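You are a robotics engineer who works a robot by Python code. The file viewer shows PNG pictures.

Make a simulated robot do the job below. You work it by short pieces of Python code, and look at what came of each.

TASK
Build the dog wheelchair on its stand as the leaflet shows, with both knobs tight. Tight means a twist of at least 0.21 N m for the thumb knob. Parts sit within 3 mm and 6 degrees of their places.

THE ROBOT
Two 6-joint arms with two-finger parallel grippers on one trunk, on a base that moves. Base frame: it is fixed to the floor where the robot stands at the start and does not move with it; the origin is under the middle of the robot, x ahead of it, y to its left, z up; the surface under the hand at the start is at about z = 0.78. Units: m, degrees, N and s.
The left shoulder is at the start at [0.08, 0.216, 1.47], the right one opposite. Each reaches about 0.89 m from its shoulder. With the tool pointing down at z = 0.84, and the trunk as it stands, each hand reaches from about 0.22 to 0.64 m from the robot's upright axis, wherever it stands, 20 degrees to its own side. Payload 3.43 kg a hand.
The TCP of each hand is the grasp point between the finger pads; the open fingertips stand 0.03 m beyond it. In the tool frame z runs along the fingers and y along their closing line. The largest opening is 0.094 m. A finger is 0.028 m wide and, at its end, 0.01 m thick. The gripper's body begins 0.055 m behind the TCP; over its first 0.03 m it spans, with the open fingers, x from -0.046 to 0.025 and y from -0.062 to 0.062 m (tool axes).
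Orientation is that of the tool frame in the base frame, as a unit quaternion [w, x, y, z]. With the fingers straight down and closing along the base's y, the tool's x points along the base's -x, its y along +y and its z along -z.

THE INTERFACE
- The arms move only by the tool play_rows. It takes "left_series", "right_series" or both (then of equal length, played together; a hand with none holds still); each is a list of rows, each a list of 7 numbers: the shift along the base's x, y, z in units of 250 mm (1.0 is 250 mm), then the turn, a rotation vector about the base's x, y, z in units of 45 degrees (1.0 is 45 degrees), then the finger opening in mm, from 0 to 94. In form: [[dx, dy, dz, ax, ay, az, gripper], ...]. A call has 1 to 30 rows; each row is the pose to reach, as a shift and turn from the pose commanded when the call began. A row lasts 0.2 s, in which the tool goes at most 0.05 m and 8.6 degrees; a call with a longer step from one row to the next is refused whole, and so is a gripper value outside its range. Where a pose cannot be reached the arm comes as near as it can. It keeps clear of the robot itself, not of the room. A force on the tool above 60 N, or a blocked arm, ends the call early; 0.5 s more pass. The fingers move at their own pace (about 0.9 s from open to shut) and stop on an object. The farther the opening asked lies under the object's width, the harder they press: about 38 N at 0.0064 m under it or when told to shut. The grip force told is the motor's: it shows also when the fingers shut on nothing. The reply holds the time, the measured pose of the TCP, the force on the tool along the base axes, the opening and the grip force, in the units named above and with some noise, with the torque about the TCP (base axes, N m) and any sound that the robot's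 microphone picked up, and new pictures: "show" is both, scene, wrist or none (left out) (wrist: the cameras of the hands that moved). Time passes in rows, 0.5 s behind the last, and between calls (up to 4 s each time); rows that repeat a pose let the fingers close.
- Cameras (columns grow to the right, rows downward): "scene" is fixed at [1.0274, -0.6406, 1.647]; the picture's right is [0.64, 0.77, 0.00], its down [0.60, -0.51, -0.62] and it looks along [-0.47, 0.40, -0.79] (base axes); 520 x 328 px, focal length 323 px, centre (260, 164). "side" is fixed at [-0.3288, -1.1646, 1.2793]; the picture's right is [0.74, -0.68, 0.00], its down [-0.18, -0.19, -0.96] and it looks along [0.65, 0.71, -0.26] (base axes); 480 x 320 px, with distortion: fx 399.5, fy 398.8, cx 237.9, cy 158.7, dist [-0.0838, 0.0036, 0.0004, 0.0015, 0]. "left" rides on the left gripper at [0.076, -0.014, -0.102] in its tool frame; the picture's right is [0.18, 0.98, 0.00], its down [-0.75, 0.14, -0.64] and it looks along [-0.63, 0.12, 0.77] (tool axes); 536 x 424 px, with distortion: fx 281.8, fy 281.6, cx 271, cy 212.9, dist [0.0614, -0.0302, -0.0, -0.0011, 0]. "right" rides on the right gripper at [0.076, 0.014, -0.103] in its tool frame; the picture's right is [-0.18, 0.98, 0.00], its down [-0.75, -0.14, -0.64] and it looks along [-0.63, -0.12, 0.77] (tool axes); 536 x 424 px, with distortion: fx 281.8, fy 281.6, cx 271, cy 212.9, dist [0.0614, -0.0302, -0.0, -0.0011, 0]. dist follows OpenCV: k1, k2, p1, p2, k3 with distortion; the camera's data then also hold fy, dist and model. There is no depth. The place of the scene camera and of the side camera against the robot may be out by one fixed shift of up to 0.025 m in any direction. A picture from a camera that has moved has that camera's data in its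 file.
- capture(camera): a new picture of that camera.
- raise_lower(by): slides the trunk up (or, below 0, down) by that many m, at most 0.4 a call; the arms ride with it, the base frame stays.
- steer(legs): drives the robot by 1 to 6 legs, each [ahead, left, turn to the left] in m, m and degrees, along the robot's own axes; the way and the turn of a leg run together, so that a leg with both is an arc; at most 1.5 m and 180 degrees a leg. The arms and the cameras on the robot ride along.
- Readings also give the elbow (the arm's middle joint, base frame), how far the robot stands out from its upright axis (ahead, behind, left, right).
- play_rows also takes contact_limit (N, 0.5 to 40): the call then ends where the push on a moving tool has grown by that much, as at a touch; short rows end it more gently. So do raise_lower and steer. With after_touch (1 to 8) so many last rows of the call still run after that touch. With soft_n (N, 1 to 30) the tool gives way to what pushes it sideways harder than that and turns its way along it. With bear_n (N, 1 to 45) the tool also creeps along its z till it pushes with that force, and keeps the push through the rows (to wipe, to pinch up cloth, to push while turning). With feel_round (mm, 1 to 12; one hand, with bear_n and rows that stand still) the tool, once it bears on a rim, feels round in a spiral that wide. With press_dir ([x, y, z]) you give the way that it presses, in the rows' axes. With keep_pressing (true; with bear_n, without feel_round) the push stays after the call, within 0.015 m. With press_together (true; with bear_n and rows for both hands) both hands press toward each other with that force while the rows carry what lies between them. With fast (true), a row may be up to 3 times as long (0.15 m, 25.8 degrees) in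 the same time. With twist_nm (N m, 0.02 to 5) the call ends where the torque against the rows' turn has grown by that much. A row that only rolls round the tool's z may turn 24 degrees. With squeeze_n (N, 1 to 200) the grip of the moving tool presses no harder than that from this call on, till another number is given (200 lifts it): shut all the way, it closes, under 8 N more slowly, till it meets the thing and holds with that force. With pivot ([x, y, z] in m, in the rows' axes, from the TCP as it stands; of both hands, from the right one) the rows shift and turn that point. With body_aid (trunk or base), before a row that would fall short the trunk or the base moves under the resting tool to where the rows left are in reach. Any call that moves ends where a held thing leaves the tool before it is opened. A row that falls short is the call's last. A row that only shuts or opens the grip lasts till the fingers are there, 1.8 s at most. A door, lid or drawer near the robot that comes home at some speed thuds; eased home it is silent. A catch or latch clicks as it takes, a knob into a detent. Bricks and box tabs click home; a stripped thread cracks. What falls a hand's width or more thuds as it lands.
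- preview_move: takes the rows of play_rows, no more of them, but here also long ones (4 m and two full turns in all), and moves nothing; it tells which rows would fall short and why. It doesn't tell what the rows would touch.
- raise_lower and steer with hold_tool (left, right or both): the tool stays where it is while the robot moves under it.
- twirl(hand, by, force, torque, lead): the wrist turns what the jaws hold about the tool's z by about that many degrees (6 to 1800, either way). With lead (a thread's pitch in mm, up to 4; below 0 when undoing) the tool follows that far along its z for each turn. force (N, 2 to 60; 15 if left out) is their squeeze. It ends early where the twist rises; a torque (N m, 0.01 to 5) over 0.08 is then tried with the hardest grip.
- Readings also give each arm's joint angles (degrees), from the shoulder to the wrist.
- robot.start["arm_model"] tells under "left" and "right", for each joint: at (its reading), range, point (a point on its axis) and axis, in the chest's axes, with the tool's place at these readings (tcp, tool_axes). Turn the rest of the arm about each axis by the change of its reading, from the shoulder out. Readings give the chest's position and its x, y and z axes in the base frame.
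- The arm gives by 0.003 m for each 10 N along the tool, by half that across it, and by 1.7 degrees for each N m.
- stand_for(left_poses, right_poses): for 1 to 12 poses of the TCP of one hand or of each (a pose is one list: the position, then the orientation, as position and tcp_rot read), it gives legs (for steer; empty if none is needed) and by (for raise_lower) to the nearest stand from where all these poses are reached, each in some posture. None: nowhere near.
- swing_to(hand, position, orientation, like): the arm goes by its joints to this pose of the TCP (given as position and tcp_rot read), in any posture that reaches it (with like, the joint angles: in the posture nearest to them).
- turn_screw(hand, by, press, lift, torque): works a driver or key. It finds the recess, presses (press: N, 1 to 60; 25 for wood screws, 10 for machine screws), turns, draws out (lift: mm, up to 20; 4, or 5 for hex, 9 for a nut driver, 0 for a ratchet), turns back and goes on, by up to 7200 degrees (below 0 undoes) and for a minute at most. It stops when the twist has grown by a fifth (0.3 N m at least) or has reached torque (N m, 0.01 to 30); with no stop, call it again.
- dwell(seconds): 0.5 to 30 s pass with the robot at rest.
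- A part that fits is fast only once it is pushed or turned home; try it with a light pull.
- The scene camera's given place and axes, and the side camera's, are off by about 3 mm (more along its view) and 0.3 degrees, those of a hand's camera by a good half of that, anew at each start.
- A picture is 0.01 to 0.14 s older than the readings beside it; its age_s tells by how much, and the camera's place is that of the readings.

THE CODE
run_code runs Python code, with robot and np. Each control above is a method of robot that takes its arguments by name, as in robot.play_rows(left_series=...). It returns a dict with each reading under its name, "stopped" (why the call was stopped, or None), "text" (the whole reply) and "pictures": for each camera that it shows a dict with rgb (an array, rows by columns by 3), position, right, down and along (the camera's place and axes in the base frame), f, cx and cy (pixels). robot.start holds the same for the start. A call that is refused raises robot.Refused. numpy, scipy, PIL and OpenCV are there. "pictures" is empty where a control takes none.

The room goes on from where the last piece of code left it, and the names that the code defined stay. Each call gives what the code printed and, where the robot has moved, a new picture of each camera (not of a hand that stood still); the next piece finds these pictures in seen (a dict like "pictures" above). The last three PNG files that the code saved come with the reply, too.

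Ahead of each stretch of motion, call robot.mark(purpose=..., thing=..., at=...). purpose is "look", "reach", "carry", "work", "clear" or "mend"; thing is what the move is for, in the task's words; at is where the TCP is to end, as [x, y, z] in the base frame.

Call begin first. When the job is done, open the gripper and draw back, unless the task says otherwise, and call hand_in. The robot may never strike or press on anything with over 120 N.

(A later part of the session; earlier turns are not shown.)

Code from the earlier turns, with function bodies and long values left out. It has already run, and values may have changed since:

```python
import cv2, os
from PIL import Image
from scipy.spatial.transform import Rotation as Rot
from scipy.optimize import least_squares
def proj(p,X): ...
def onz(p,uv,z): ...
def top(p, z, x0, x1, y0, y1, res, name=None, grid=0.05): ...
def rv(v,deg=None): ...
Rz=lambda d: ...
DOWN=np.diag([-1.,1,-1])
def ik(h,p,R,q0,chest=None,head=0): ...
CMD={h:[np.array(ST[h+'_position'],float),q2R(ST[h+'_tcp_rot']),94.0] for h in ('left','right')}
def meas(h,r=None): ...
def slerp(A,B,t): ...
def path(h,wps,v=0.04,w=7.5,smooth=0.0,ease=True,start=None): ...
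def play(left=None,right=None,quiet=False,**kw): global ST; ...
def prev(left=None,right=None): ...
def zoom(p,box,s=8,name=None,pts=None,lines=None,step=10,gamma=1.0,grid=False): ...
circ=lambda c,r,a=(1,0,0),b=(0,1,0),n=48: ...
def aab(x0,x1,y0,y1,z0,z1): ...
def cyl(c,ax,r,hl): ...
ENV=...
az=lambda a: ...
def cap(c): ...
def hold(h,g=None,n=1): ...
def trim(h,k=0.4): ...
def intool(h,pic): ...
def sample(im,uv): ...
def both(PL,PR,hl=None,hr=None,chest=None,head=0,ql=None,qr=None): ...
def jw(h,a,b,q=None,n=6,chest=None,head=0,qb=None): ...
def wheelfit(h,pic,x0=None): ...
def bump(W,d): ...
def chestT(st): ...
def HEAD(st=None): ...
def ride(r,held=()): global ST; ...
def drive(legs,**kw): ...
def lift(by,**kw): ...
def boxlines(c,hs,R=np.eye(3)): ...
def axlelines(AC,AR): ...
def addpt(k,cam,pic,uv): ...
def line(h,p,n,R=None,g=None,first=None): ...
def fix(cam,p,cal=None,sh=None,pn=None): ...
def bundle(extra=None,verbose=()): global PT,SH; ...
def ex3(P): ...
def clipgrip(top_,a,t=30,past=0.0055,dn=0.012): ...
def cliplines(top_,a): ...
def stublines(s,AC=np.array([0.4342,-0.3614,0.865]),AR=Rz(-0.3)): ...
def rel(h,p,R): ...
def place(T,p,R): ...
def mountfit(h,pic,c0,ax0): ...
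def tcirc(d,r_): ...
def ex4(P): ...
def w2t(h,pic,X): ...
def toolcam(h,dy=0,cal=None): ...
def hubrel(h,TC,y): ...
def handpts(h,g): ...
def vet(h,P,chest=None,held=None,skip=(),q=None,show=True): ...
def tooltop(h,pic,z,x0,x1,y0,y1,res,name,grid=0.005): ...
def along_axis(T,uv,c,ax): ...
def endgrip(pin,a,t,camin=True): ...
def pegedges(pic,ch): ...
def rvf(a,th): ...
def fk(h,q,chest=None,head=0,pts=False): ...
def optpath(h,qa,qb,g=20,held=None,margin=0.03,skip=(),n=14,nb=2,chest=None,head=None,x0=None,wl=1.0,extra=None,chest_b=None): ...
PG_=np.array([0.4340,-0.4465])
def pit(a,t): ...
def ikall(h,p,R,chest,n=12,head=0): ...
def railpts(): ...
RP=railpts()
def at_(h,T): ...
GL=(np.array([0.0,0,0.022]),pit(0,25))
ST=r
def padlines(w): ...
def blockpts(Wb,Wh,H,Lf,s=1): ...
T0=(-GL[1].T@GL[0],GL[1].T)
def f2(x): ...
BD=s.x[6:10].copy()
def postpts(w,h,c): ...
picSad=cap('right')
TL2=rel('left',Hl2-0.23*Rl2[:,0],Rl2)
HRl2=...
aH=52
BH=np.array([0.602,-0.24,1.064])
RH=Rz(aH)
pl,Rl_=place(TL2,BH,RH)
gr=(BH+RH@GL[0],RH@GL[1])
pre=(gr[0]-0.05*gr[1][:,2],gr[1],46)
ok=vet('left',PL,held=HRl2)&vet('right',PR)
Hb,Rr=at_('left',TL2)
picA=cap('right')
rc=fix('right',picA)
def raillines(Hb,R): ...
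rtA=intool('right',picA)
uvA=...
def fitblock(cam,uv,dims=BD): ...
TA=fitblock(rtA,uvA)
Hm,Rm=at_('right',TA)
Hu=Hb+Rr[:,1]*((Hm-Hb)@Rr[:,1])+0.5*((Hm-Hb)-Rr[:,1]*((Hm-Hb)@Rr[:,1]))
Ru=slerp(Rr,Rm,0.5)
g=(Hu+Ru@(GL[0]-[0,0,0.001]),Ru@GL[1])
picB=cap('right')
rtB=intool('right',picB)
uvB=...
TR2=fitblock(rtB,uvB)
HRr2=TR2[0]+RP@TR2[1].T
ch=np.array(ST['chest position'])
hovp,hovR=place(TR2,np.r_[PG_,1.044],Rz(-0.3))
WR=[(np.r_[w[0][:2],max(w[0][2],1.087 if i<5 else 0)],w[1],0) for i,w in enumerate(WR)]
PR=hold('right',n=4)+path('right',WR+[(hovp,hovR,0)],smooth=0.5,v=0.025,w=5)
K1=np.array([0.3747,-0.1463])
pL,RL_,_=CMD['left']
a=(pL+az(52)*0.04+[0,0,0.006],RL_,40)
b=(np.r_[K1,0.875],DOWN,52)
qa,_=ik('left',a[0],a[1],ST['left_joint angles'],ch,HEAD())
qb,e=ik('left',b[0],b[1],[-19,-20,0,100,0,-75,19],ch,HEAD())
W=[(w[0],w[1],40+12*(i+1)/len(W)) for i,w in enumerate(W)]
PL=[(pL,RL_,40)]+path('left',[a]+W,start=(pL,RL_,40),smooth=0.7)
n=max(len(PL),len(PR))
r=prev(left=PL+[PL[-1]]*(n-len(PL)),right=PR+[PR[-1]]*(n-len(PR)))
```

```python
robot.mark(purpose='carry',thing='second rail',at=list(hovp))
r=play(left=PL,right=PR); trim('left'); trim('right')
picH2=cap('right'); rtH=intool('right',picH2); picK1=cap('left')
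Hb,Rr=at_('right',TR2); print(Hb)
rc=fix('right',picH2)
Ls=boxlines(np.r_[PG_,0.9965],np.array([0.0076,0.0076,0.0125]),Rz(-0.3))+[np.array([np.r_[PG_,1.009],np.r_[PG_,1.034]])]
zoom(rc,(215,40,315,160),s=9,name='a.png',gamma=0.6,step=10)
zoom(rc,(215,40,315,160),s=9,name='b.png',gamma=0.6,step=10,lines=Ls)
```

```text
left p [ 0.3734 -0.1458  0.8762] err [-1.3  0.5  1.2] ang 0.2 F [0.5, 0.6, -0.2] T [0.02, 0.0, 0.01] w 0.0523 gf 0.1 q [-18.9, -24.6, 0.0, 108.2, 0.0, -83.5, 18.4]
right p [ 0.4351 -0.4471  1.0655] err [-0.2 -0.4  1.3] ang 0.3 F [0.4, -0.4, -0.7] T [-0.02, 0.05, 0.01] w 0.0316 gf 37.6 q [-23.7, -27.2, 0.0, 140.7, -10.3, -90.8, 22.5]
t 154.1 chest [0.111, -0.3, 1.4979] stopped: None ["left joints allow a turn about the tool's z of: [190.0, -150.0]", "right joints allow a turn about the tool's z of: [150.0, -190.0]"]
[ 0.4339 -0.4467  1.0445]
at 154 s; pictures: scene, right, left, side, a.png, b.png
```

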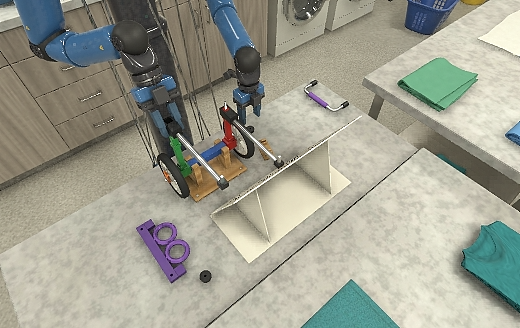

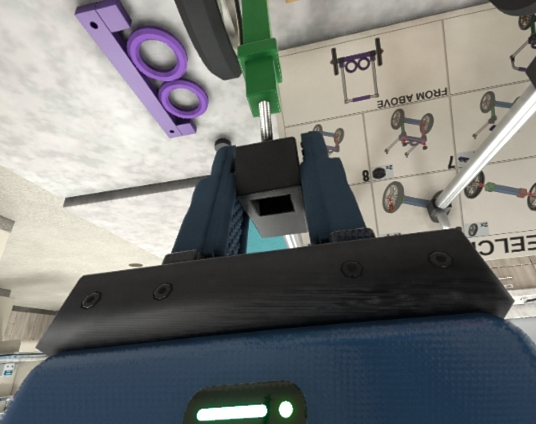

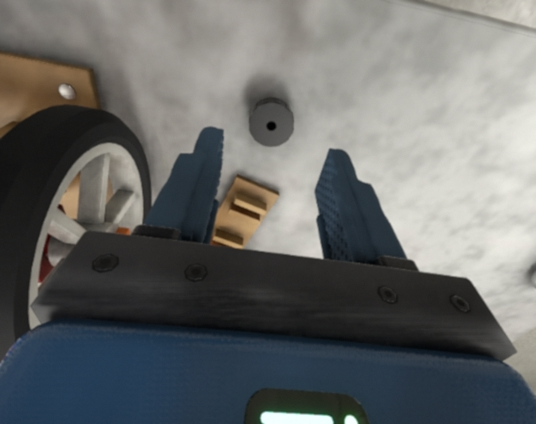

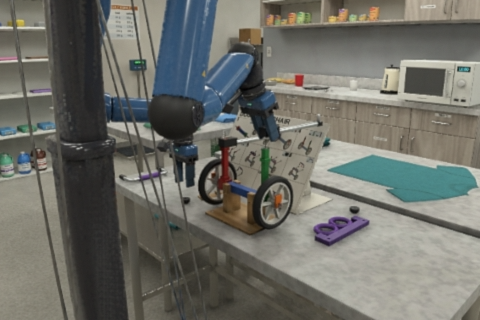

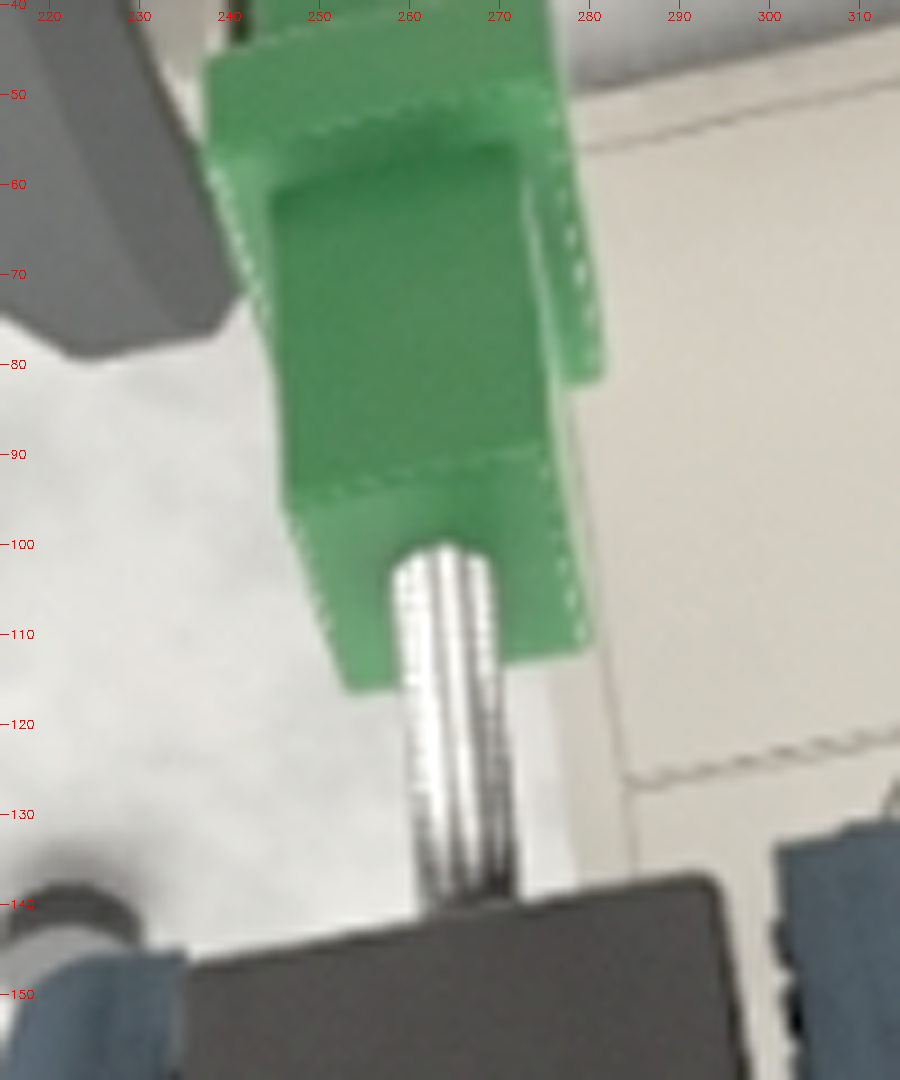

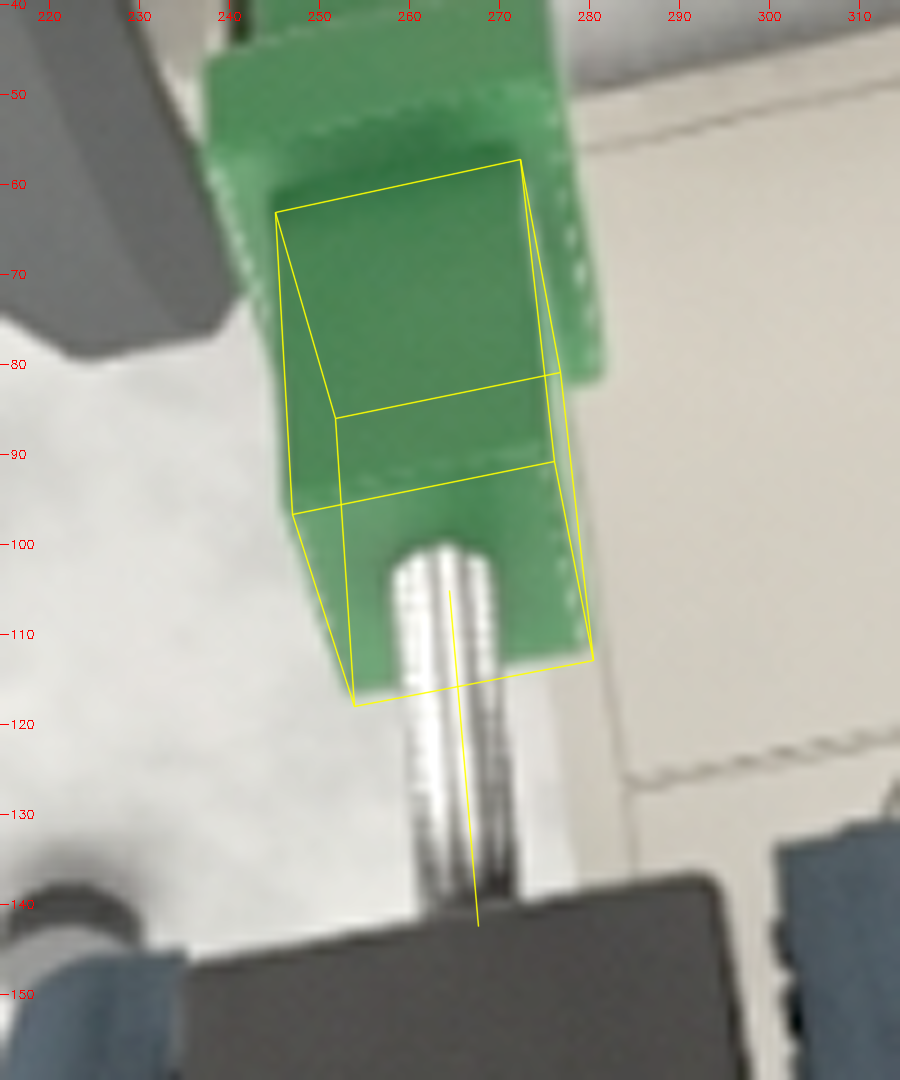

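```python
uvP=np.array([(246.0,95.2),(275.4,89.2),(280,111.6),(252.9,116.8),(244.6,61.0),(271.8,55.4),(236.9,57.3),(277.2,47.8),(282,81.4)])
def postpts2(w,h,c):
    P=postpts(w,h,c); P[-1,1]*=-1; return P
for w in(0.015,0.0152,0.0154):
    def f(x):
        X=x[:3]+postpts2(w,x[3],x[4])@rv(x[5:8]).T
        return np.r_[(proj(rtH,TR2[0]+X@TR2[1].T)-uvP).ravel(),x[5:8]/0.01*0.4]
    s=least_squares(f,[0,0,-0.035,0.025,0.022,0,0,0],x_scale=0.001)
    print(w,np.round(s.x[:5]*1000,2),np.round(np.degrees(s.x[5:]),2),np.round(s.fun,1))
sc=fix('scene',seen['scene']); sd=fix('side',seen['side'])
Ls=raillines(Hb,Rr)+boxlines(np.r_[PG_,0.9965],np.array([0.0076,0.0076,0.0125]),Rz(-0.3))+[np.array([np.r_[PG_,1.009],np.r_[PG_,1.034]])]
Image.fromarray(np.hstack([zoom(sc,(158,112,193,152),s=16,gamma=0.6,step=5),zoom(sc,(158,112,193,152),s=16,gamma=0.6,step=5,lines=Ls)])).save('a.png')
Image.fromarray(np.hstack([zoom(sd,(250,123,285,163),s=16,gamma=0.6,step=5),zoom(sd,(250,123,285,163),s=16,gamma=0.6,step=5,lines=Ls)])).save('b.png')
```

```text
0.015 [ -1.77  -0.02 -33.81  24.96  21.25] [0.26 0.37 0.12] [ 0.2  0.   0.1  0.1 -0.  -0.   0.3 -0.1 -0.2 -0.1 -0.1 -0.5  0.2 -0.5 -0.7  0.3  0.3  0.8  0.2  0.3  0.1]
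0.0152 [ -0.32  -0.21 -35.36  25.3   21.53] [0.26 0.37 0.12] [ 0.2  0.   0.1  0.1 -0.  -0.   0.3 -0.1 -0.2 -0.1 -0.1 -0.5  0.2 -0.5 -0.7  0.3  0.3  0.8  0.2  0.3  0.1]
0.0154 [  1.13  -0.4  -36.91  25.63  21.82] [0.26 0.37 0.12] [ 0.2  0.   0.1  0.1 -0.  -0.   0.3 -0.1 -0.2 -0.1 -0.1 -0.5  0.2 -0.5 -0.7  0.3  0.3  0.8  0.2  0.3  0.1]
at 154 s; pictures: a.png, b.png
```

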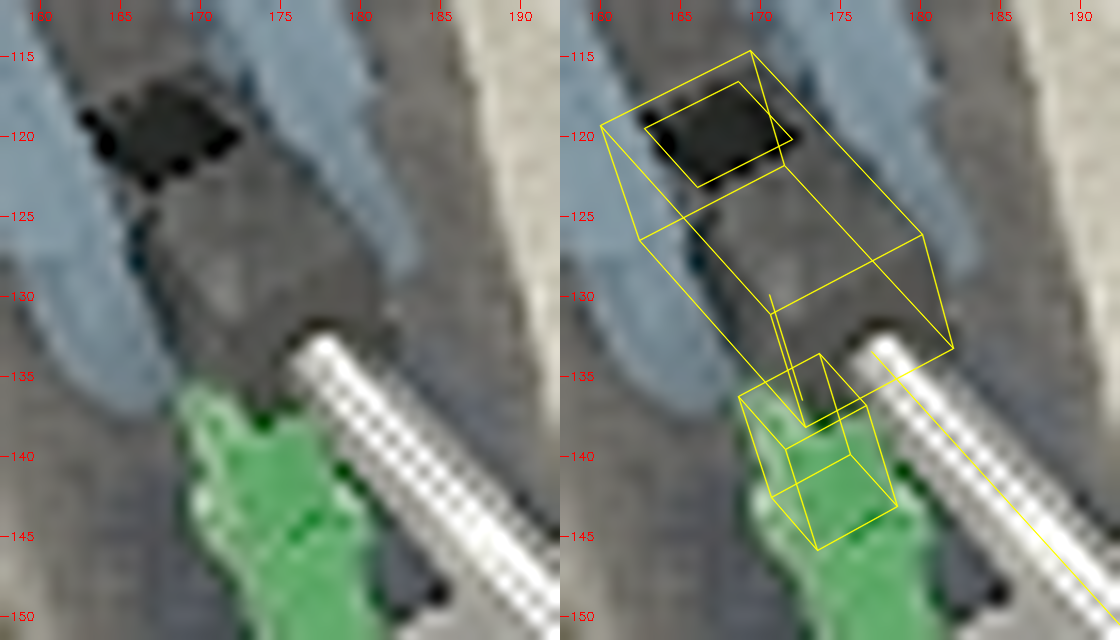

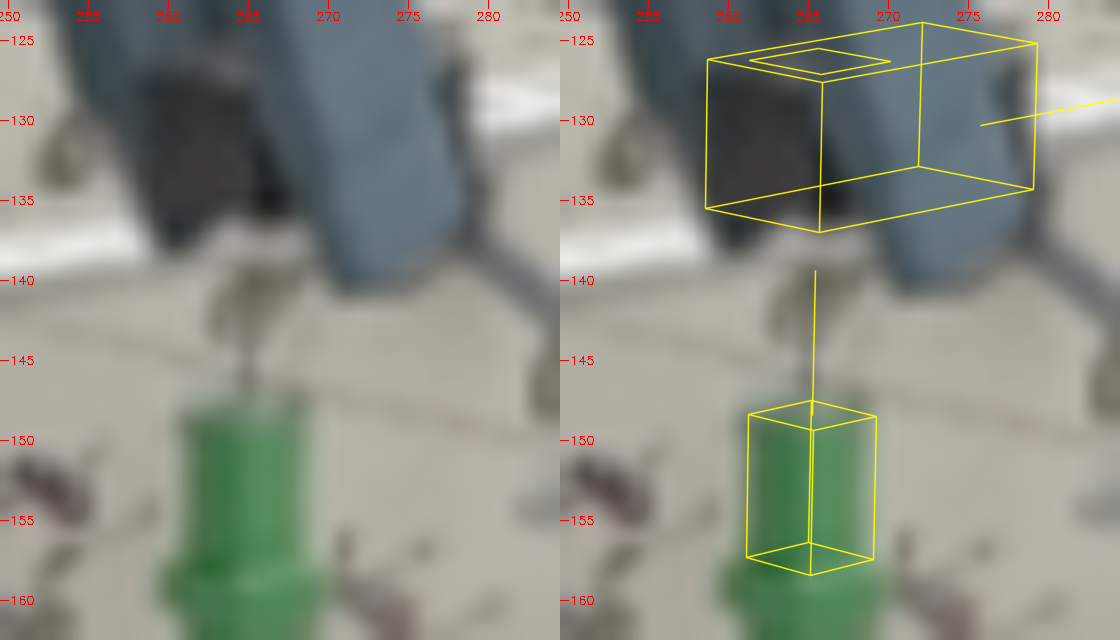

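```python
p,R,_=CMD['right']; s_=np.array([0.0002,-0.0001,0])
P=[(p+s_+[0,0,-d],R,0) for d in np.linspace(0.004,0.063,15)]
robot.mark(purpose='work',thing='second rail',at=list(P[-1][0]))
r=play(right=P,contact_limit=4)
m=meas('right'); print('block bottom',m[0]+m[1]@TR2[0])
pic=cap('right'); rt=intool('right',pic)
zoom(rt,(215,80,325,245),s=6,name='a.png',gamma=0.6,step=10)
lc=fix('left',picK1)
zoom(lc,(235,85,310,160),s=12,name='b.png',gamma=0.6,step=10,lines=[circ(np.r_[K1,0.796],0.016,(1,0,0),(0,1,0),32),circ(np.r_[K1,0.796],0.003,(1,0,0),(0,1,0),32),circ(np.r_[K1,0.78],0.016,(1,0,0),(0,1,0),32)])
```

```text
right p [ 0.4363 -0.4473  1.007 ] err [ 0.9 -0.4  5.3] ang 0.2 F [-0.6, -0.3, 0.5] T [0.0, 0.09, 0.02] w 0.0316 gf 38.3 q [-23.7, -29.4, 0.0, 131.1, -10.4, -79.2, 24.6]
t 157.8 chest [0.1112, -0.3001, 1.4979] stopped: stopped in row 15 (right hand): the force on the tool changed by as much as was asked; the commanded pose now lies on the row's line, as far along as the tool got ["right joints allow a turn about the tool's z of: [140.0, -190.0]", "stopped in row 15 (right hand): the force on the tool changed by as much as was asked; the commanded pose now lies on the row's line, as far along as the tool got"]
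block bottom [ 0.435  -0.4472  0.9868]
at 158 s; pictures: scene, right, side, a.png, b.png
```

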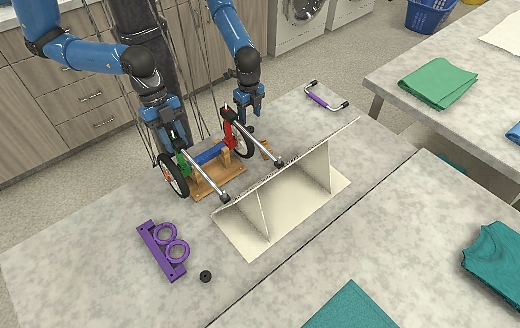

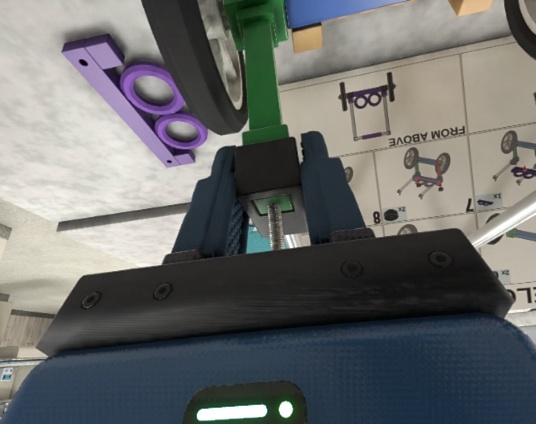

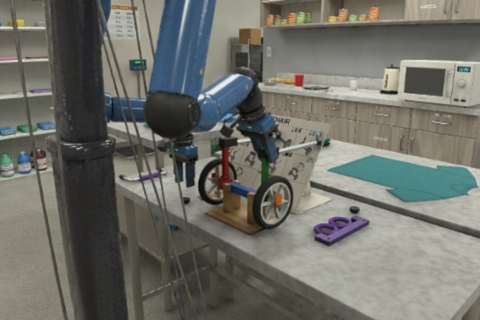

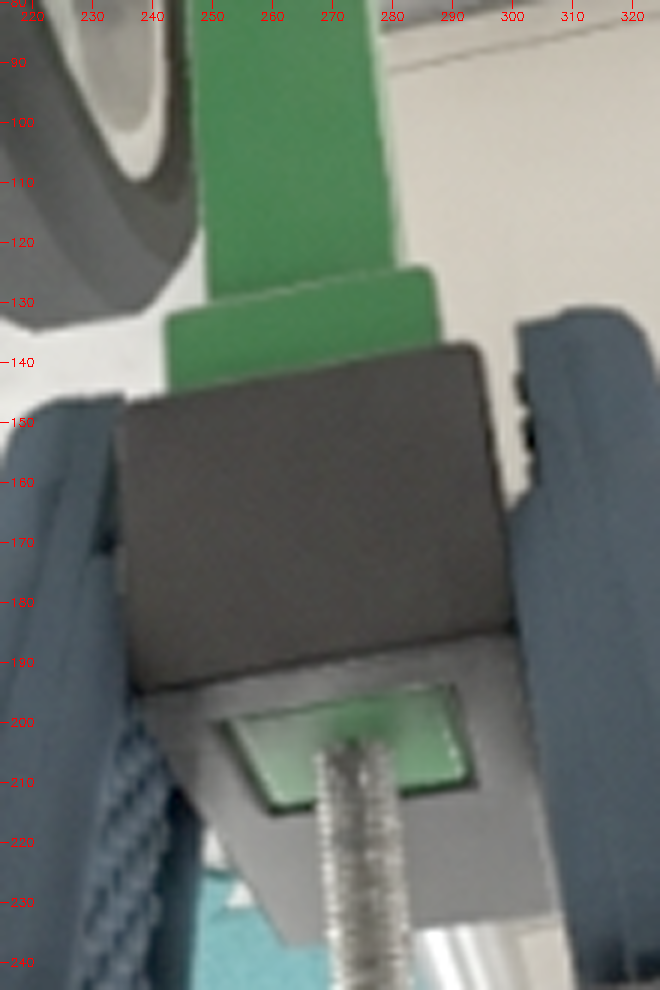

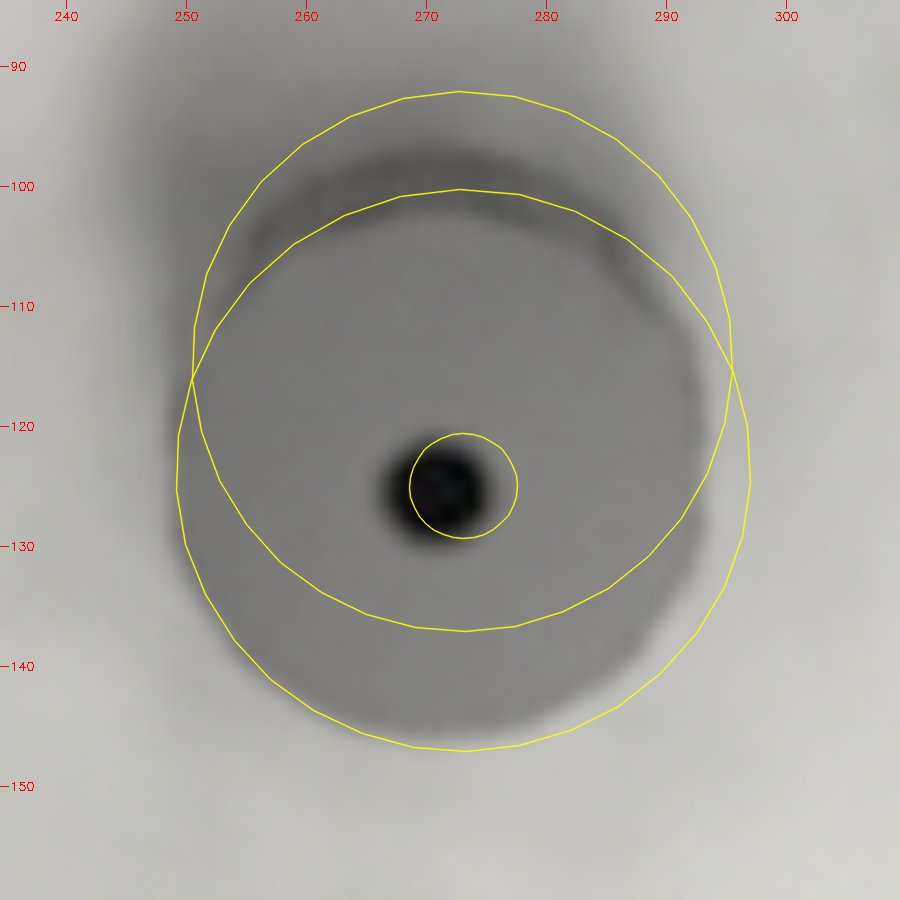

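```python
picS2=pic
rs=fix('right',picSad); r2=fix('right',picH2); r3=fix('right',picS2); sc=fix('scene',seen['scene'])
zoom(rs,(330,0,536,150),s=5,name='a.png',gamma=0.8,step=20)
zoom(r3,(50,20,220,180),s=6,name='b.png',gamma=0.8,step=20)
ims=[top(c,0.792,0.455,0.685,-0.66,-0.54,0.0003,grid=0.01) for c in (rs,r2,r3,sc)]
Image.fromarray(np.hstack(ims)).save('c.png')
```

```text
at 158 s; pictures: a.png, b.png, c.png
```

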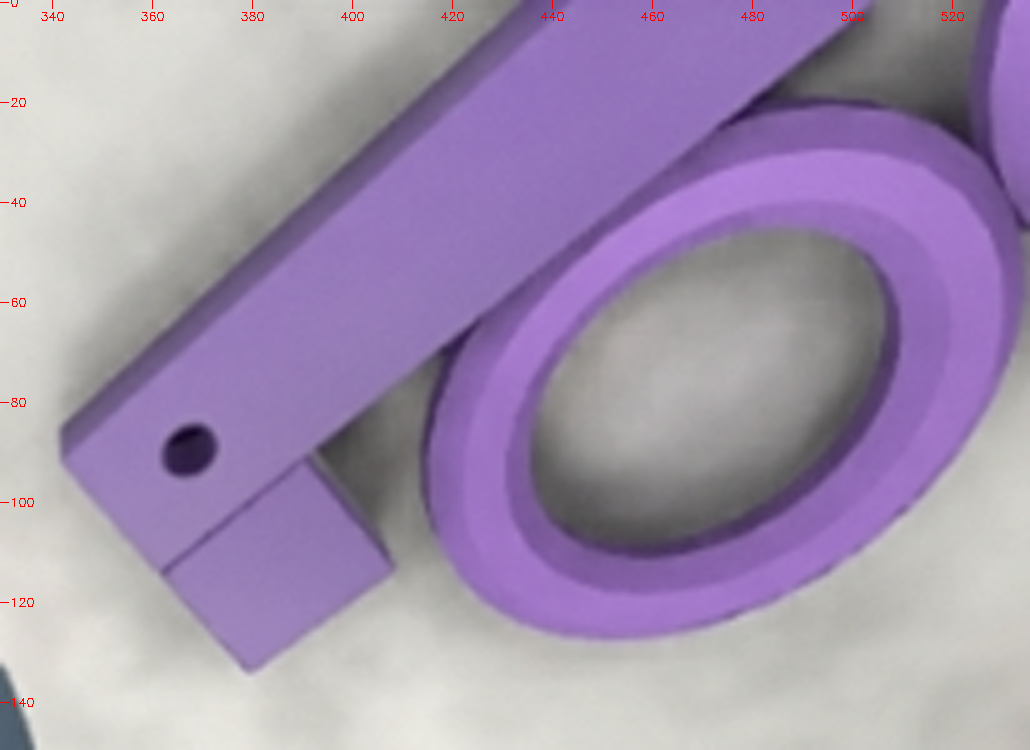

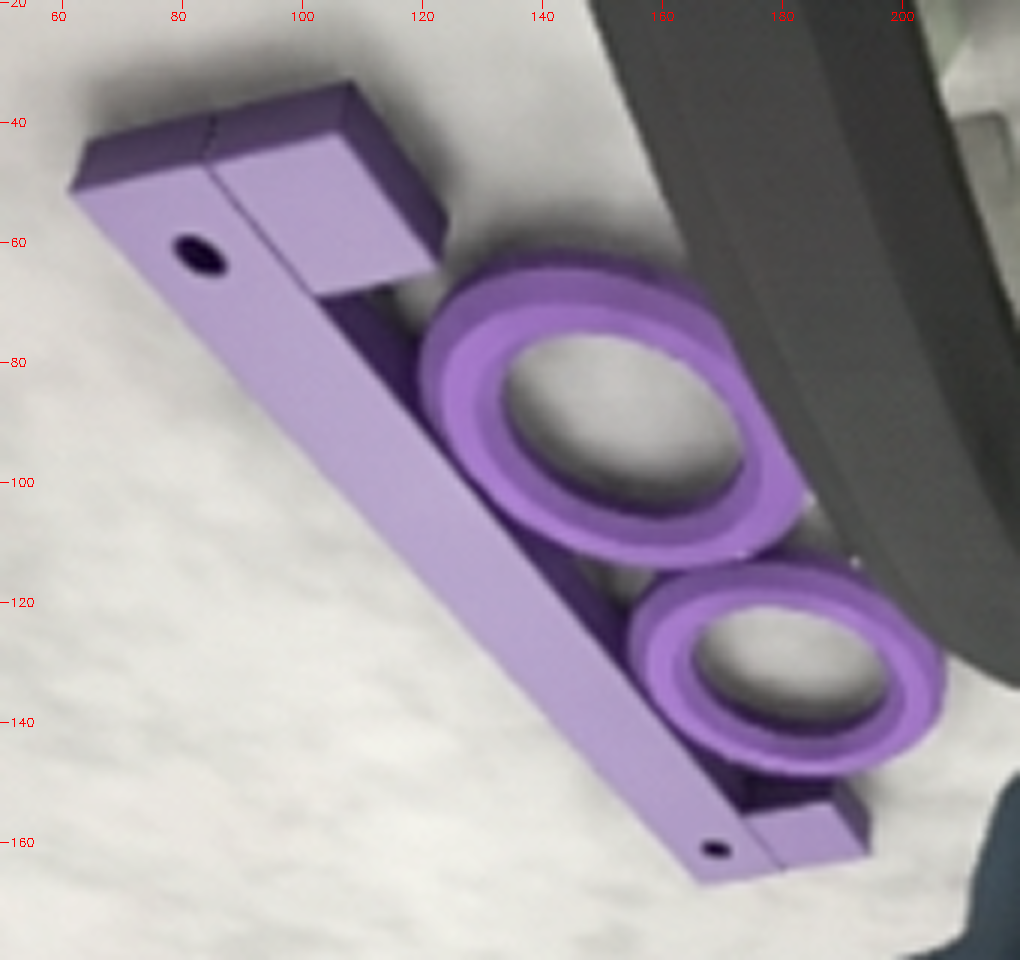

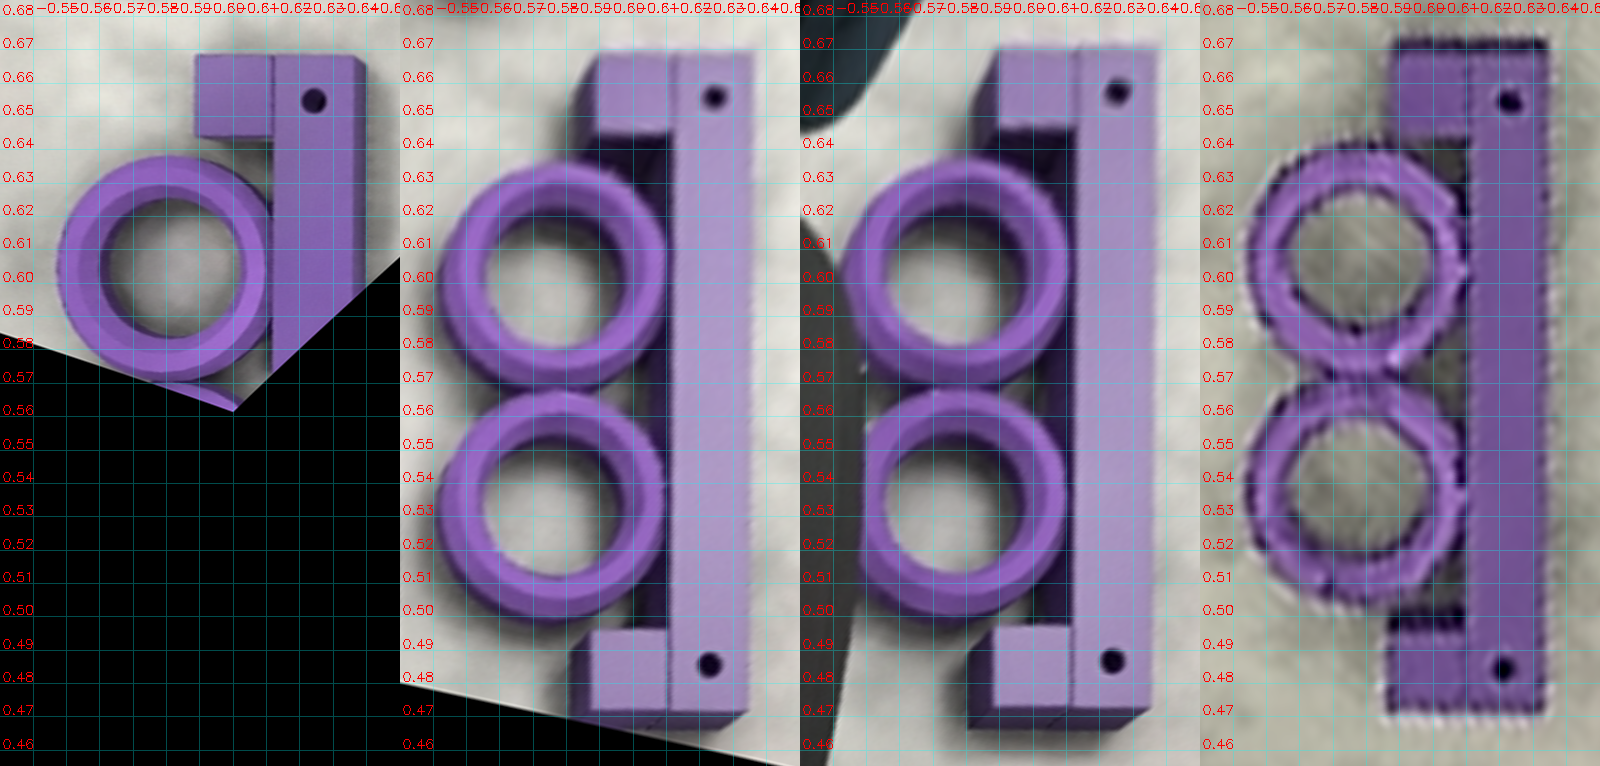

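```python
ENV['rail2']=aab(0.421,0.675,-0.461,-0.433,0.975,1.01); ENV['pin2']=cyl([0.664,-0.447,1.005],[0,0,1],0.005,0.015)
ch=np.array(ST['chest position'])
kc=onz(lc,(270.9,125.4),0.796); print(kc)
ltK=intool('left',picK1); kt=onz(ltK,(270.9,125.4),0.8756-0.796); print('knob in tool',kt)
pL,RL_,_=CMD['left']; gK=pL+RL_@np.r_[kt[:2],0]; gK[2]=0.8135+(pL[2]-0.8756); print(gK)
JS=np.array([0.5712,-0.5893]); aS=89.4
RS_=Rz(aS)@DOWN
p,R,_=CMD['right']
a=(p+[-0.008,-0.002,0.062],R,44); b=(np.r_[JS,0.865],RS_,48)
qa,_=ik('right',a[0],a[1],ST['right_joint angles'],ch,HEAD()); qb,e=ik('right',b[0],b[1],[10,15,0,70,0,-80,-100],ch,HEAD()); print(qa,qb,e)
W=optpath('right',qa,qb,g=46,margin=0.035,n=12,x0=[[30,0,20,0,0,0],[0]*6])
W=[(w[0],w[1],44+4*(i+1)/len(W)) for i,w in enumerate(W)]
for w in W: print(np.round(w[0],3))
PR=[(p,R,44)]+path('right',[a]+W,start=(p,R,44),smooth=0.7,w=8)
PL=hold('left')+path('left',[(gK+[0,0,0.02],RL_,46),(gK,RL_,42)],v=0.012,smooth=0.5)
PL+=[(gK,RL_,42)]*2+[(gK,RL_,0)]
vet('left',PL,skip=('knob1','table')); vet('right',PR); both(PL,PR,head=HEAD())
n=max(len(PL),len(PR)); print(len(PL),len(PR)); r=prev(left=PL+[PL[-1]]*(n-len(PL)),right=PR+[PR[-1]]*(n-len(PR)))
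```

```text
[ 0.3752 -0.1477  0.796 ]
knob in tool [-0.0005 -0.0006  0.0796]
[ 0.3747 -0.1467  0.8134]
[-24.2159 -28.5248   0.     142.0824 -10.5774 -90.9654  23.0667] [  11.241     6.0783    0.       77.5988    0.0031  -83.6895 -100.4322] 1.60876334224594e-13
opt cost 66 min clear [18 29 39 35 35 38 40 35 35 46 59 62 42] [ 8.  0. 11. -1. -0.  6.  0. -3.  3. -2.  9. 13.]
[ 0.46  -0.463  1.077]
[ 0.487 -0.481  1.082]
[ 0.509 -0.5    1.079]
[ 0.527 -0.518  1.066]
[ 0.539 -0.533  1.044]
[ 0.547 -0.545  1.018]
[ 0.552 -0.554  0.991]
[ 0.555 -0.561  0.966]
[ 0.559 -0.567  0.941]
[ 0.563 -0.574  0.917]
[ 0.568 -0.582  0.891]
[ 0.571 -0.589  0.865]
left rows 11 ikerr 0.0 j6 -84 dq 2 q [-19. -21.  94.   0. -73.  19.] 21:wheelL/bo 21:wheelL/bo 21:wheelL/bo 21:wheelL/bo 21:wheelL/bo 21:wheelL/bo 21:wheelL/bo 21:wheelL/bo 21:wheelL/bo 21:wheelL/bo 21:wheelL/bo
right rows 19 ikerr 0.0 j6 -95 dq 10 q [  11.    6.   78.    0.  -84. -100.] 7:rail2/fi 6:rail2/fi 14:studG/fi 31:studG/fi 36:rail2/fi 32:rail2/fi 37:rail2/fi 38:rail2/fi 36:rail2/fi 40:rail2/fi 41:rail2/bo 36:rail2/bo 34:rail2/bo 34:rail2/bo 41:rail2/bo 49:rail2/bo 61:rail2/bo 57:saddle/fi 42:saddle/fi
mutual (186, 'body', 'body', 0) end (319, 'fore', 'upper', 18)
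11 19
every row is in reach
at 158 s; pictures: scene, side
```

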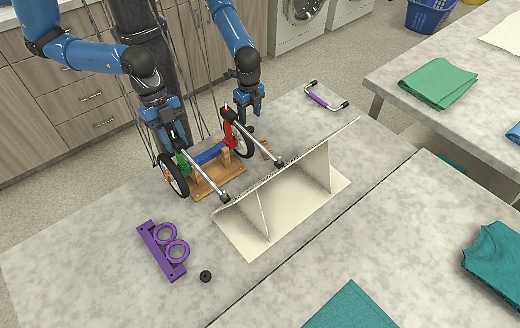

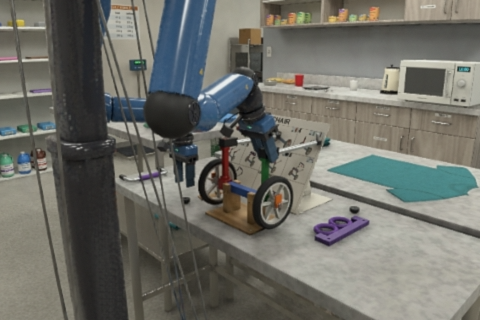

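```python
PL=hold('left',n=8)+path('left',[(gK+[0,0,0.02],RL_,46),(gK,RL_,42)],v=0.009,smooth=0.5)
robot.mark(purpose='reach',thing='saddle',at=list(np.r_[JS,0.8115]))
r=play(left=PL,right=PR); trim('left'); trim('right')
picK1b=cap('left'); ltK2=intool('left',picK1b); picS3=cap('right'); rtS=intool('right',picS3)
zoom(ltK2,(225,120,325,220),s=9,name='a.png',gamma=0.6,step=10,lines=[circ(np.array([0,0,0.0174]),0.015,(1,0,0),(0,1,0),32),circ(np.array([0,0,0.0174]),0.003,(1,0,0),(0,1,0),32)])
rc=fix('right',picS3)
top(rc,0.792,0.465,0.68,-0.655,-0.545,0.0002,name='b.png',grid=0.01);
```

```text
left p [ 0.3756 -0.1464  0.814 ] err [0.9 0.3 0.6] ang 0.3 F [-0.4, -0.7, -0.1] T [-0.01, 0.03, 0.02] w 0.0421 gf 0.1 q [-18.8, -21.2, 0.0, 94.3, 0.2, -73.2, 18.4]
right p [ 0.5697 -0.5895  0.8641] err [-1.5 -0.2 -0.9] ang 0.5 F [0.6, -0.5, -1.1] T [-0.02, -0.02, 0.03] w 0.0478 gf 0.1 q [11.3, 6.3, 0.0, 77.1, 0.1, -83.8, -100.8]
t 162.7 chest [0.1108, -0.3, 1.4979] stopped: None ["left joints allow a turn about the tool's z of: [190.0, -150.0]", "right joints allow a turn about the tool's z of: [270.0, -70.0]"]
at 163 s; pictures: scene, right, left, side, a.png, b.png
```

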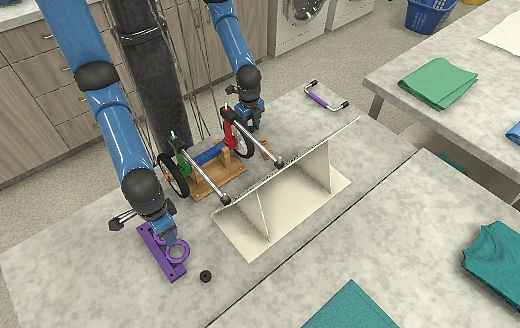

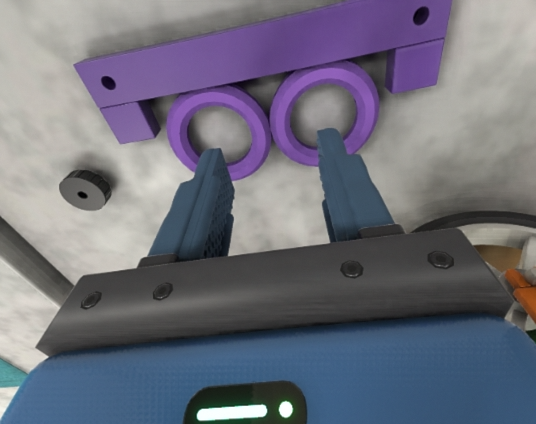

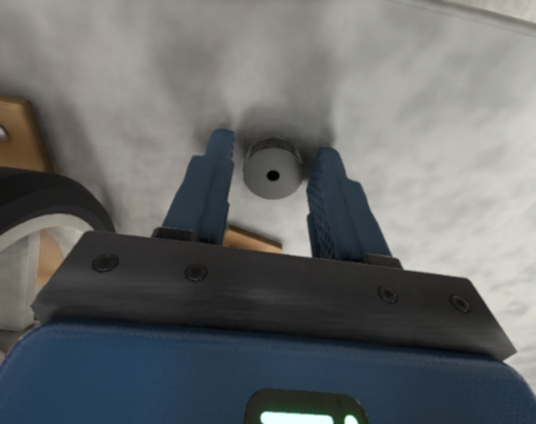

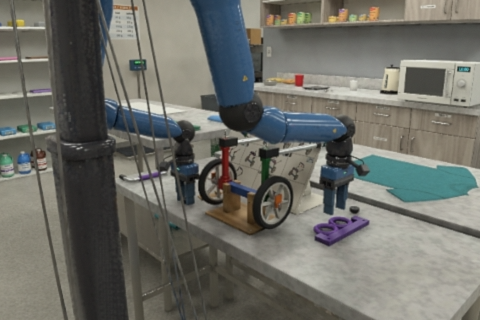

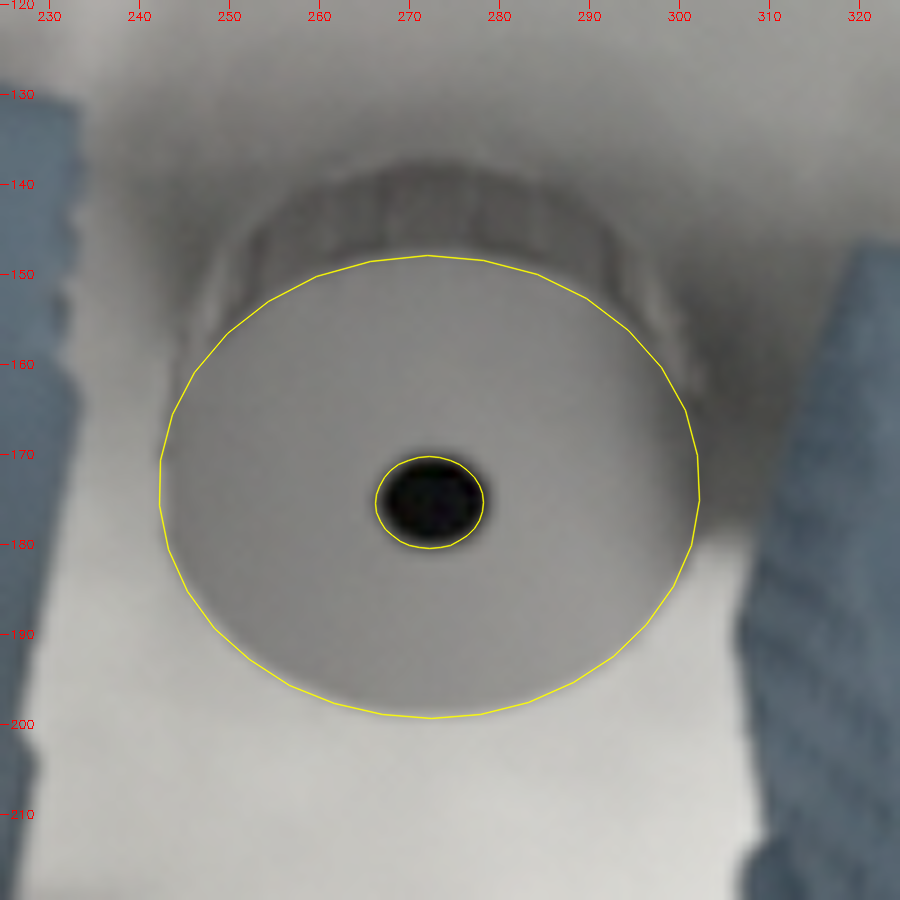

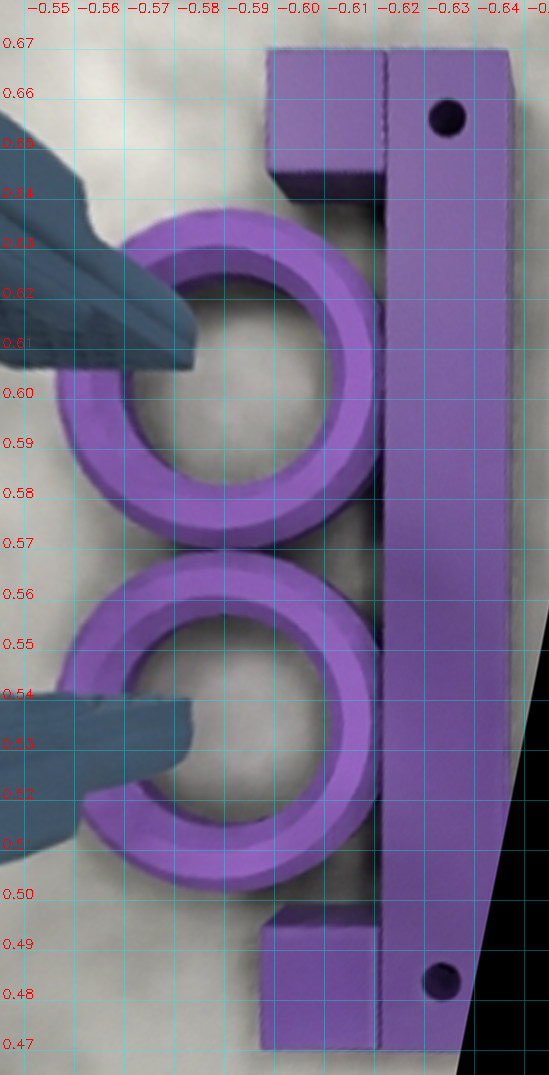

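```python
def blob(pic,uv,r=12,thr=0.5):
    g=pic['rgb'].astype(float).sum(2); u,v=int(round(uv[0])),int(round(uv[1])); P=g[max(v-r,0):v+r+1,u-r:u+r+1]
    hi=np.median(np.r_[P[0],P[-1],P[:,0],P[:,-1]]); lo=np.percentile(P,8); t=lo+0.75*(hi-lo)
    w=np.clip((t-P)/(0.35*(hi-lo)),0,1); n,lab=cv2.connectedComponents((w>0).astype(np.uint8)); w=w*(lab==lab[v-max(v-r,0),r])
    yy,xx=np.mgrid[max(v-r,0):v+r+1,u-r:u+r+1]; return np.array([(w*xx).sum(),(w*yy).sum()])/w.sum()
h1=blob(picS3,(108,82)); h2=blob(picS3,(421,16)); print(h1,h2)
for z in(0.068,0.070,0.072):
    A,B=onz(rtS,h1,z),onz(rtS,h2,z); print(z,np.round(A,4),np.round(B,4),np.linalg.norm(A-B),np.degrees(np.arctan2(A[0]-B[0],B[1]-A[1])))
zt=0.0702
Ls=[circ(np.array([x0,s*0.034,zt+0.007]),r_,(1,0,0),(0,1,0),48) for s in(1,-1) for r_ in (0.021,0.035) for x0 in (0.0,)]
zoom(rtS,(150,50,400,190),s=5,name='a.png',gamma=0.8,step=20,lines=Ls)
tooltop('right',picS3,zt,-0.04,0.065,-0.075,0.075,0.00015,'b.png',0.005);
```

```text
[108.0397  82.4309] [420.5737  15.3067]
0.068 [ 0.0456 -0.0853  0.068 ] [0.0456 0.0828 0.068 ] 0.1680933494191533 0.0013668760147369904
0.07 [ 0.0453 -0.0865  0.07  ] [0.0453 0.0836 0.07  ] 0.17005151947534258 0.001366876014734688
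0.072 [ 0.0449 -0.0876  0.072 ] [0.0449 0.0844 0.072 ] 0.17200968953153184 0.0013668760147347498
at 163 s; pictures: a.png, b.png
```

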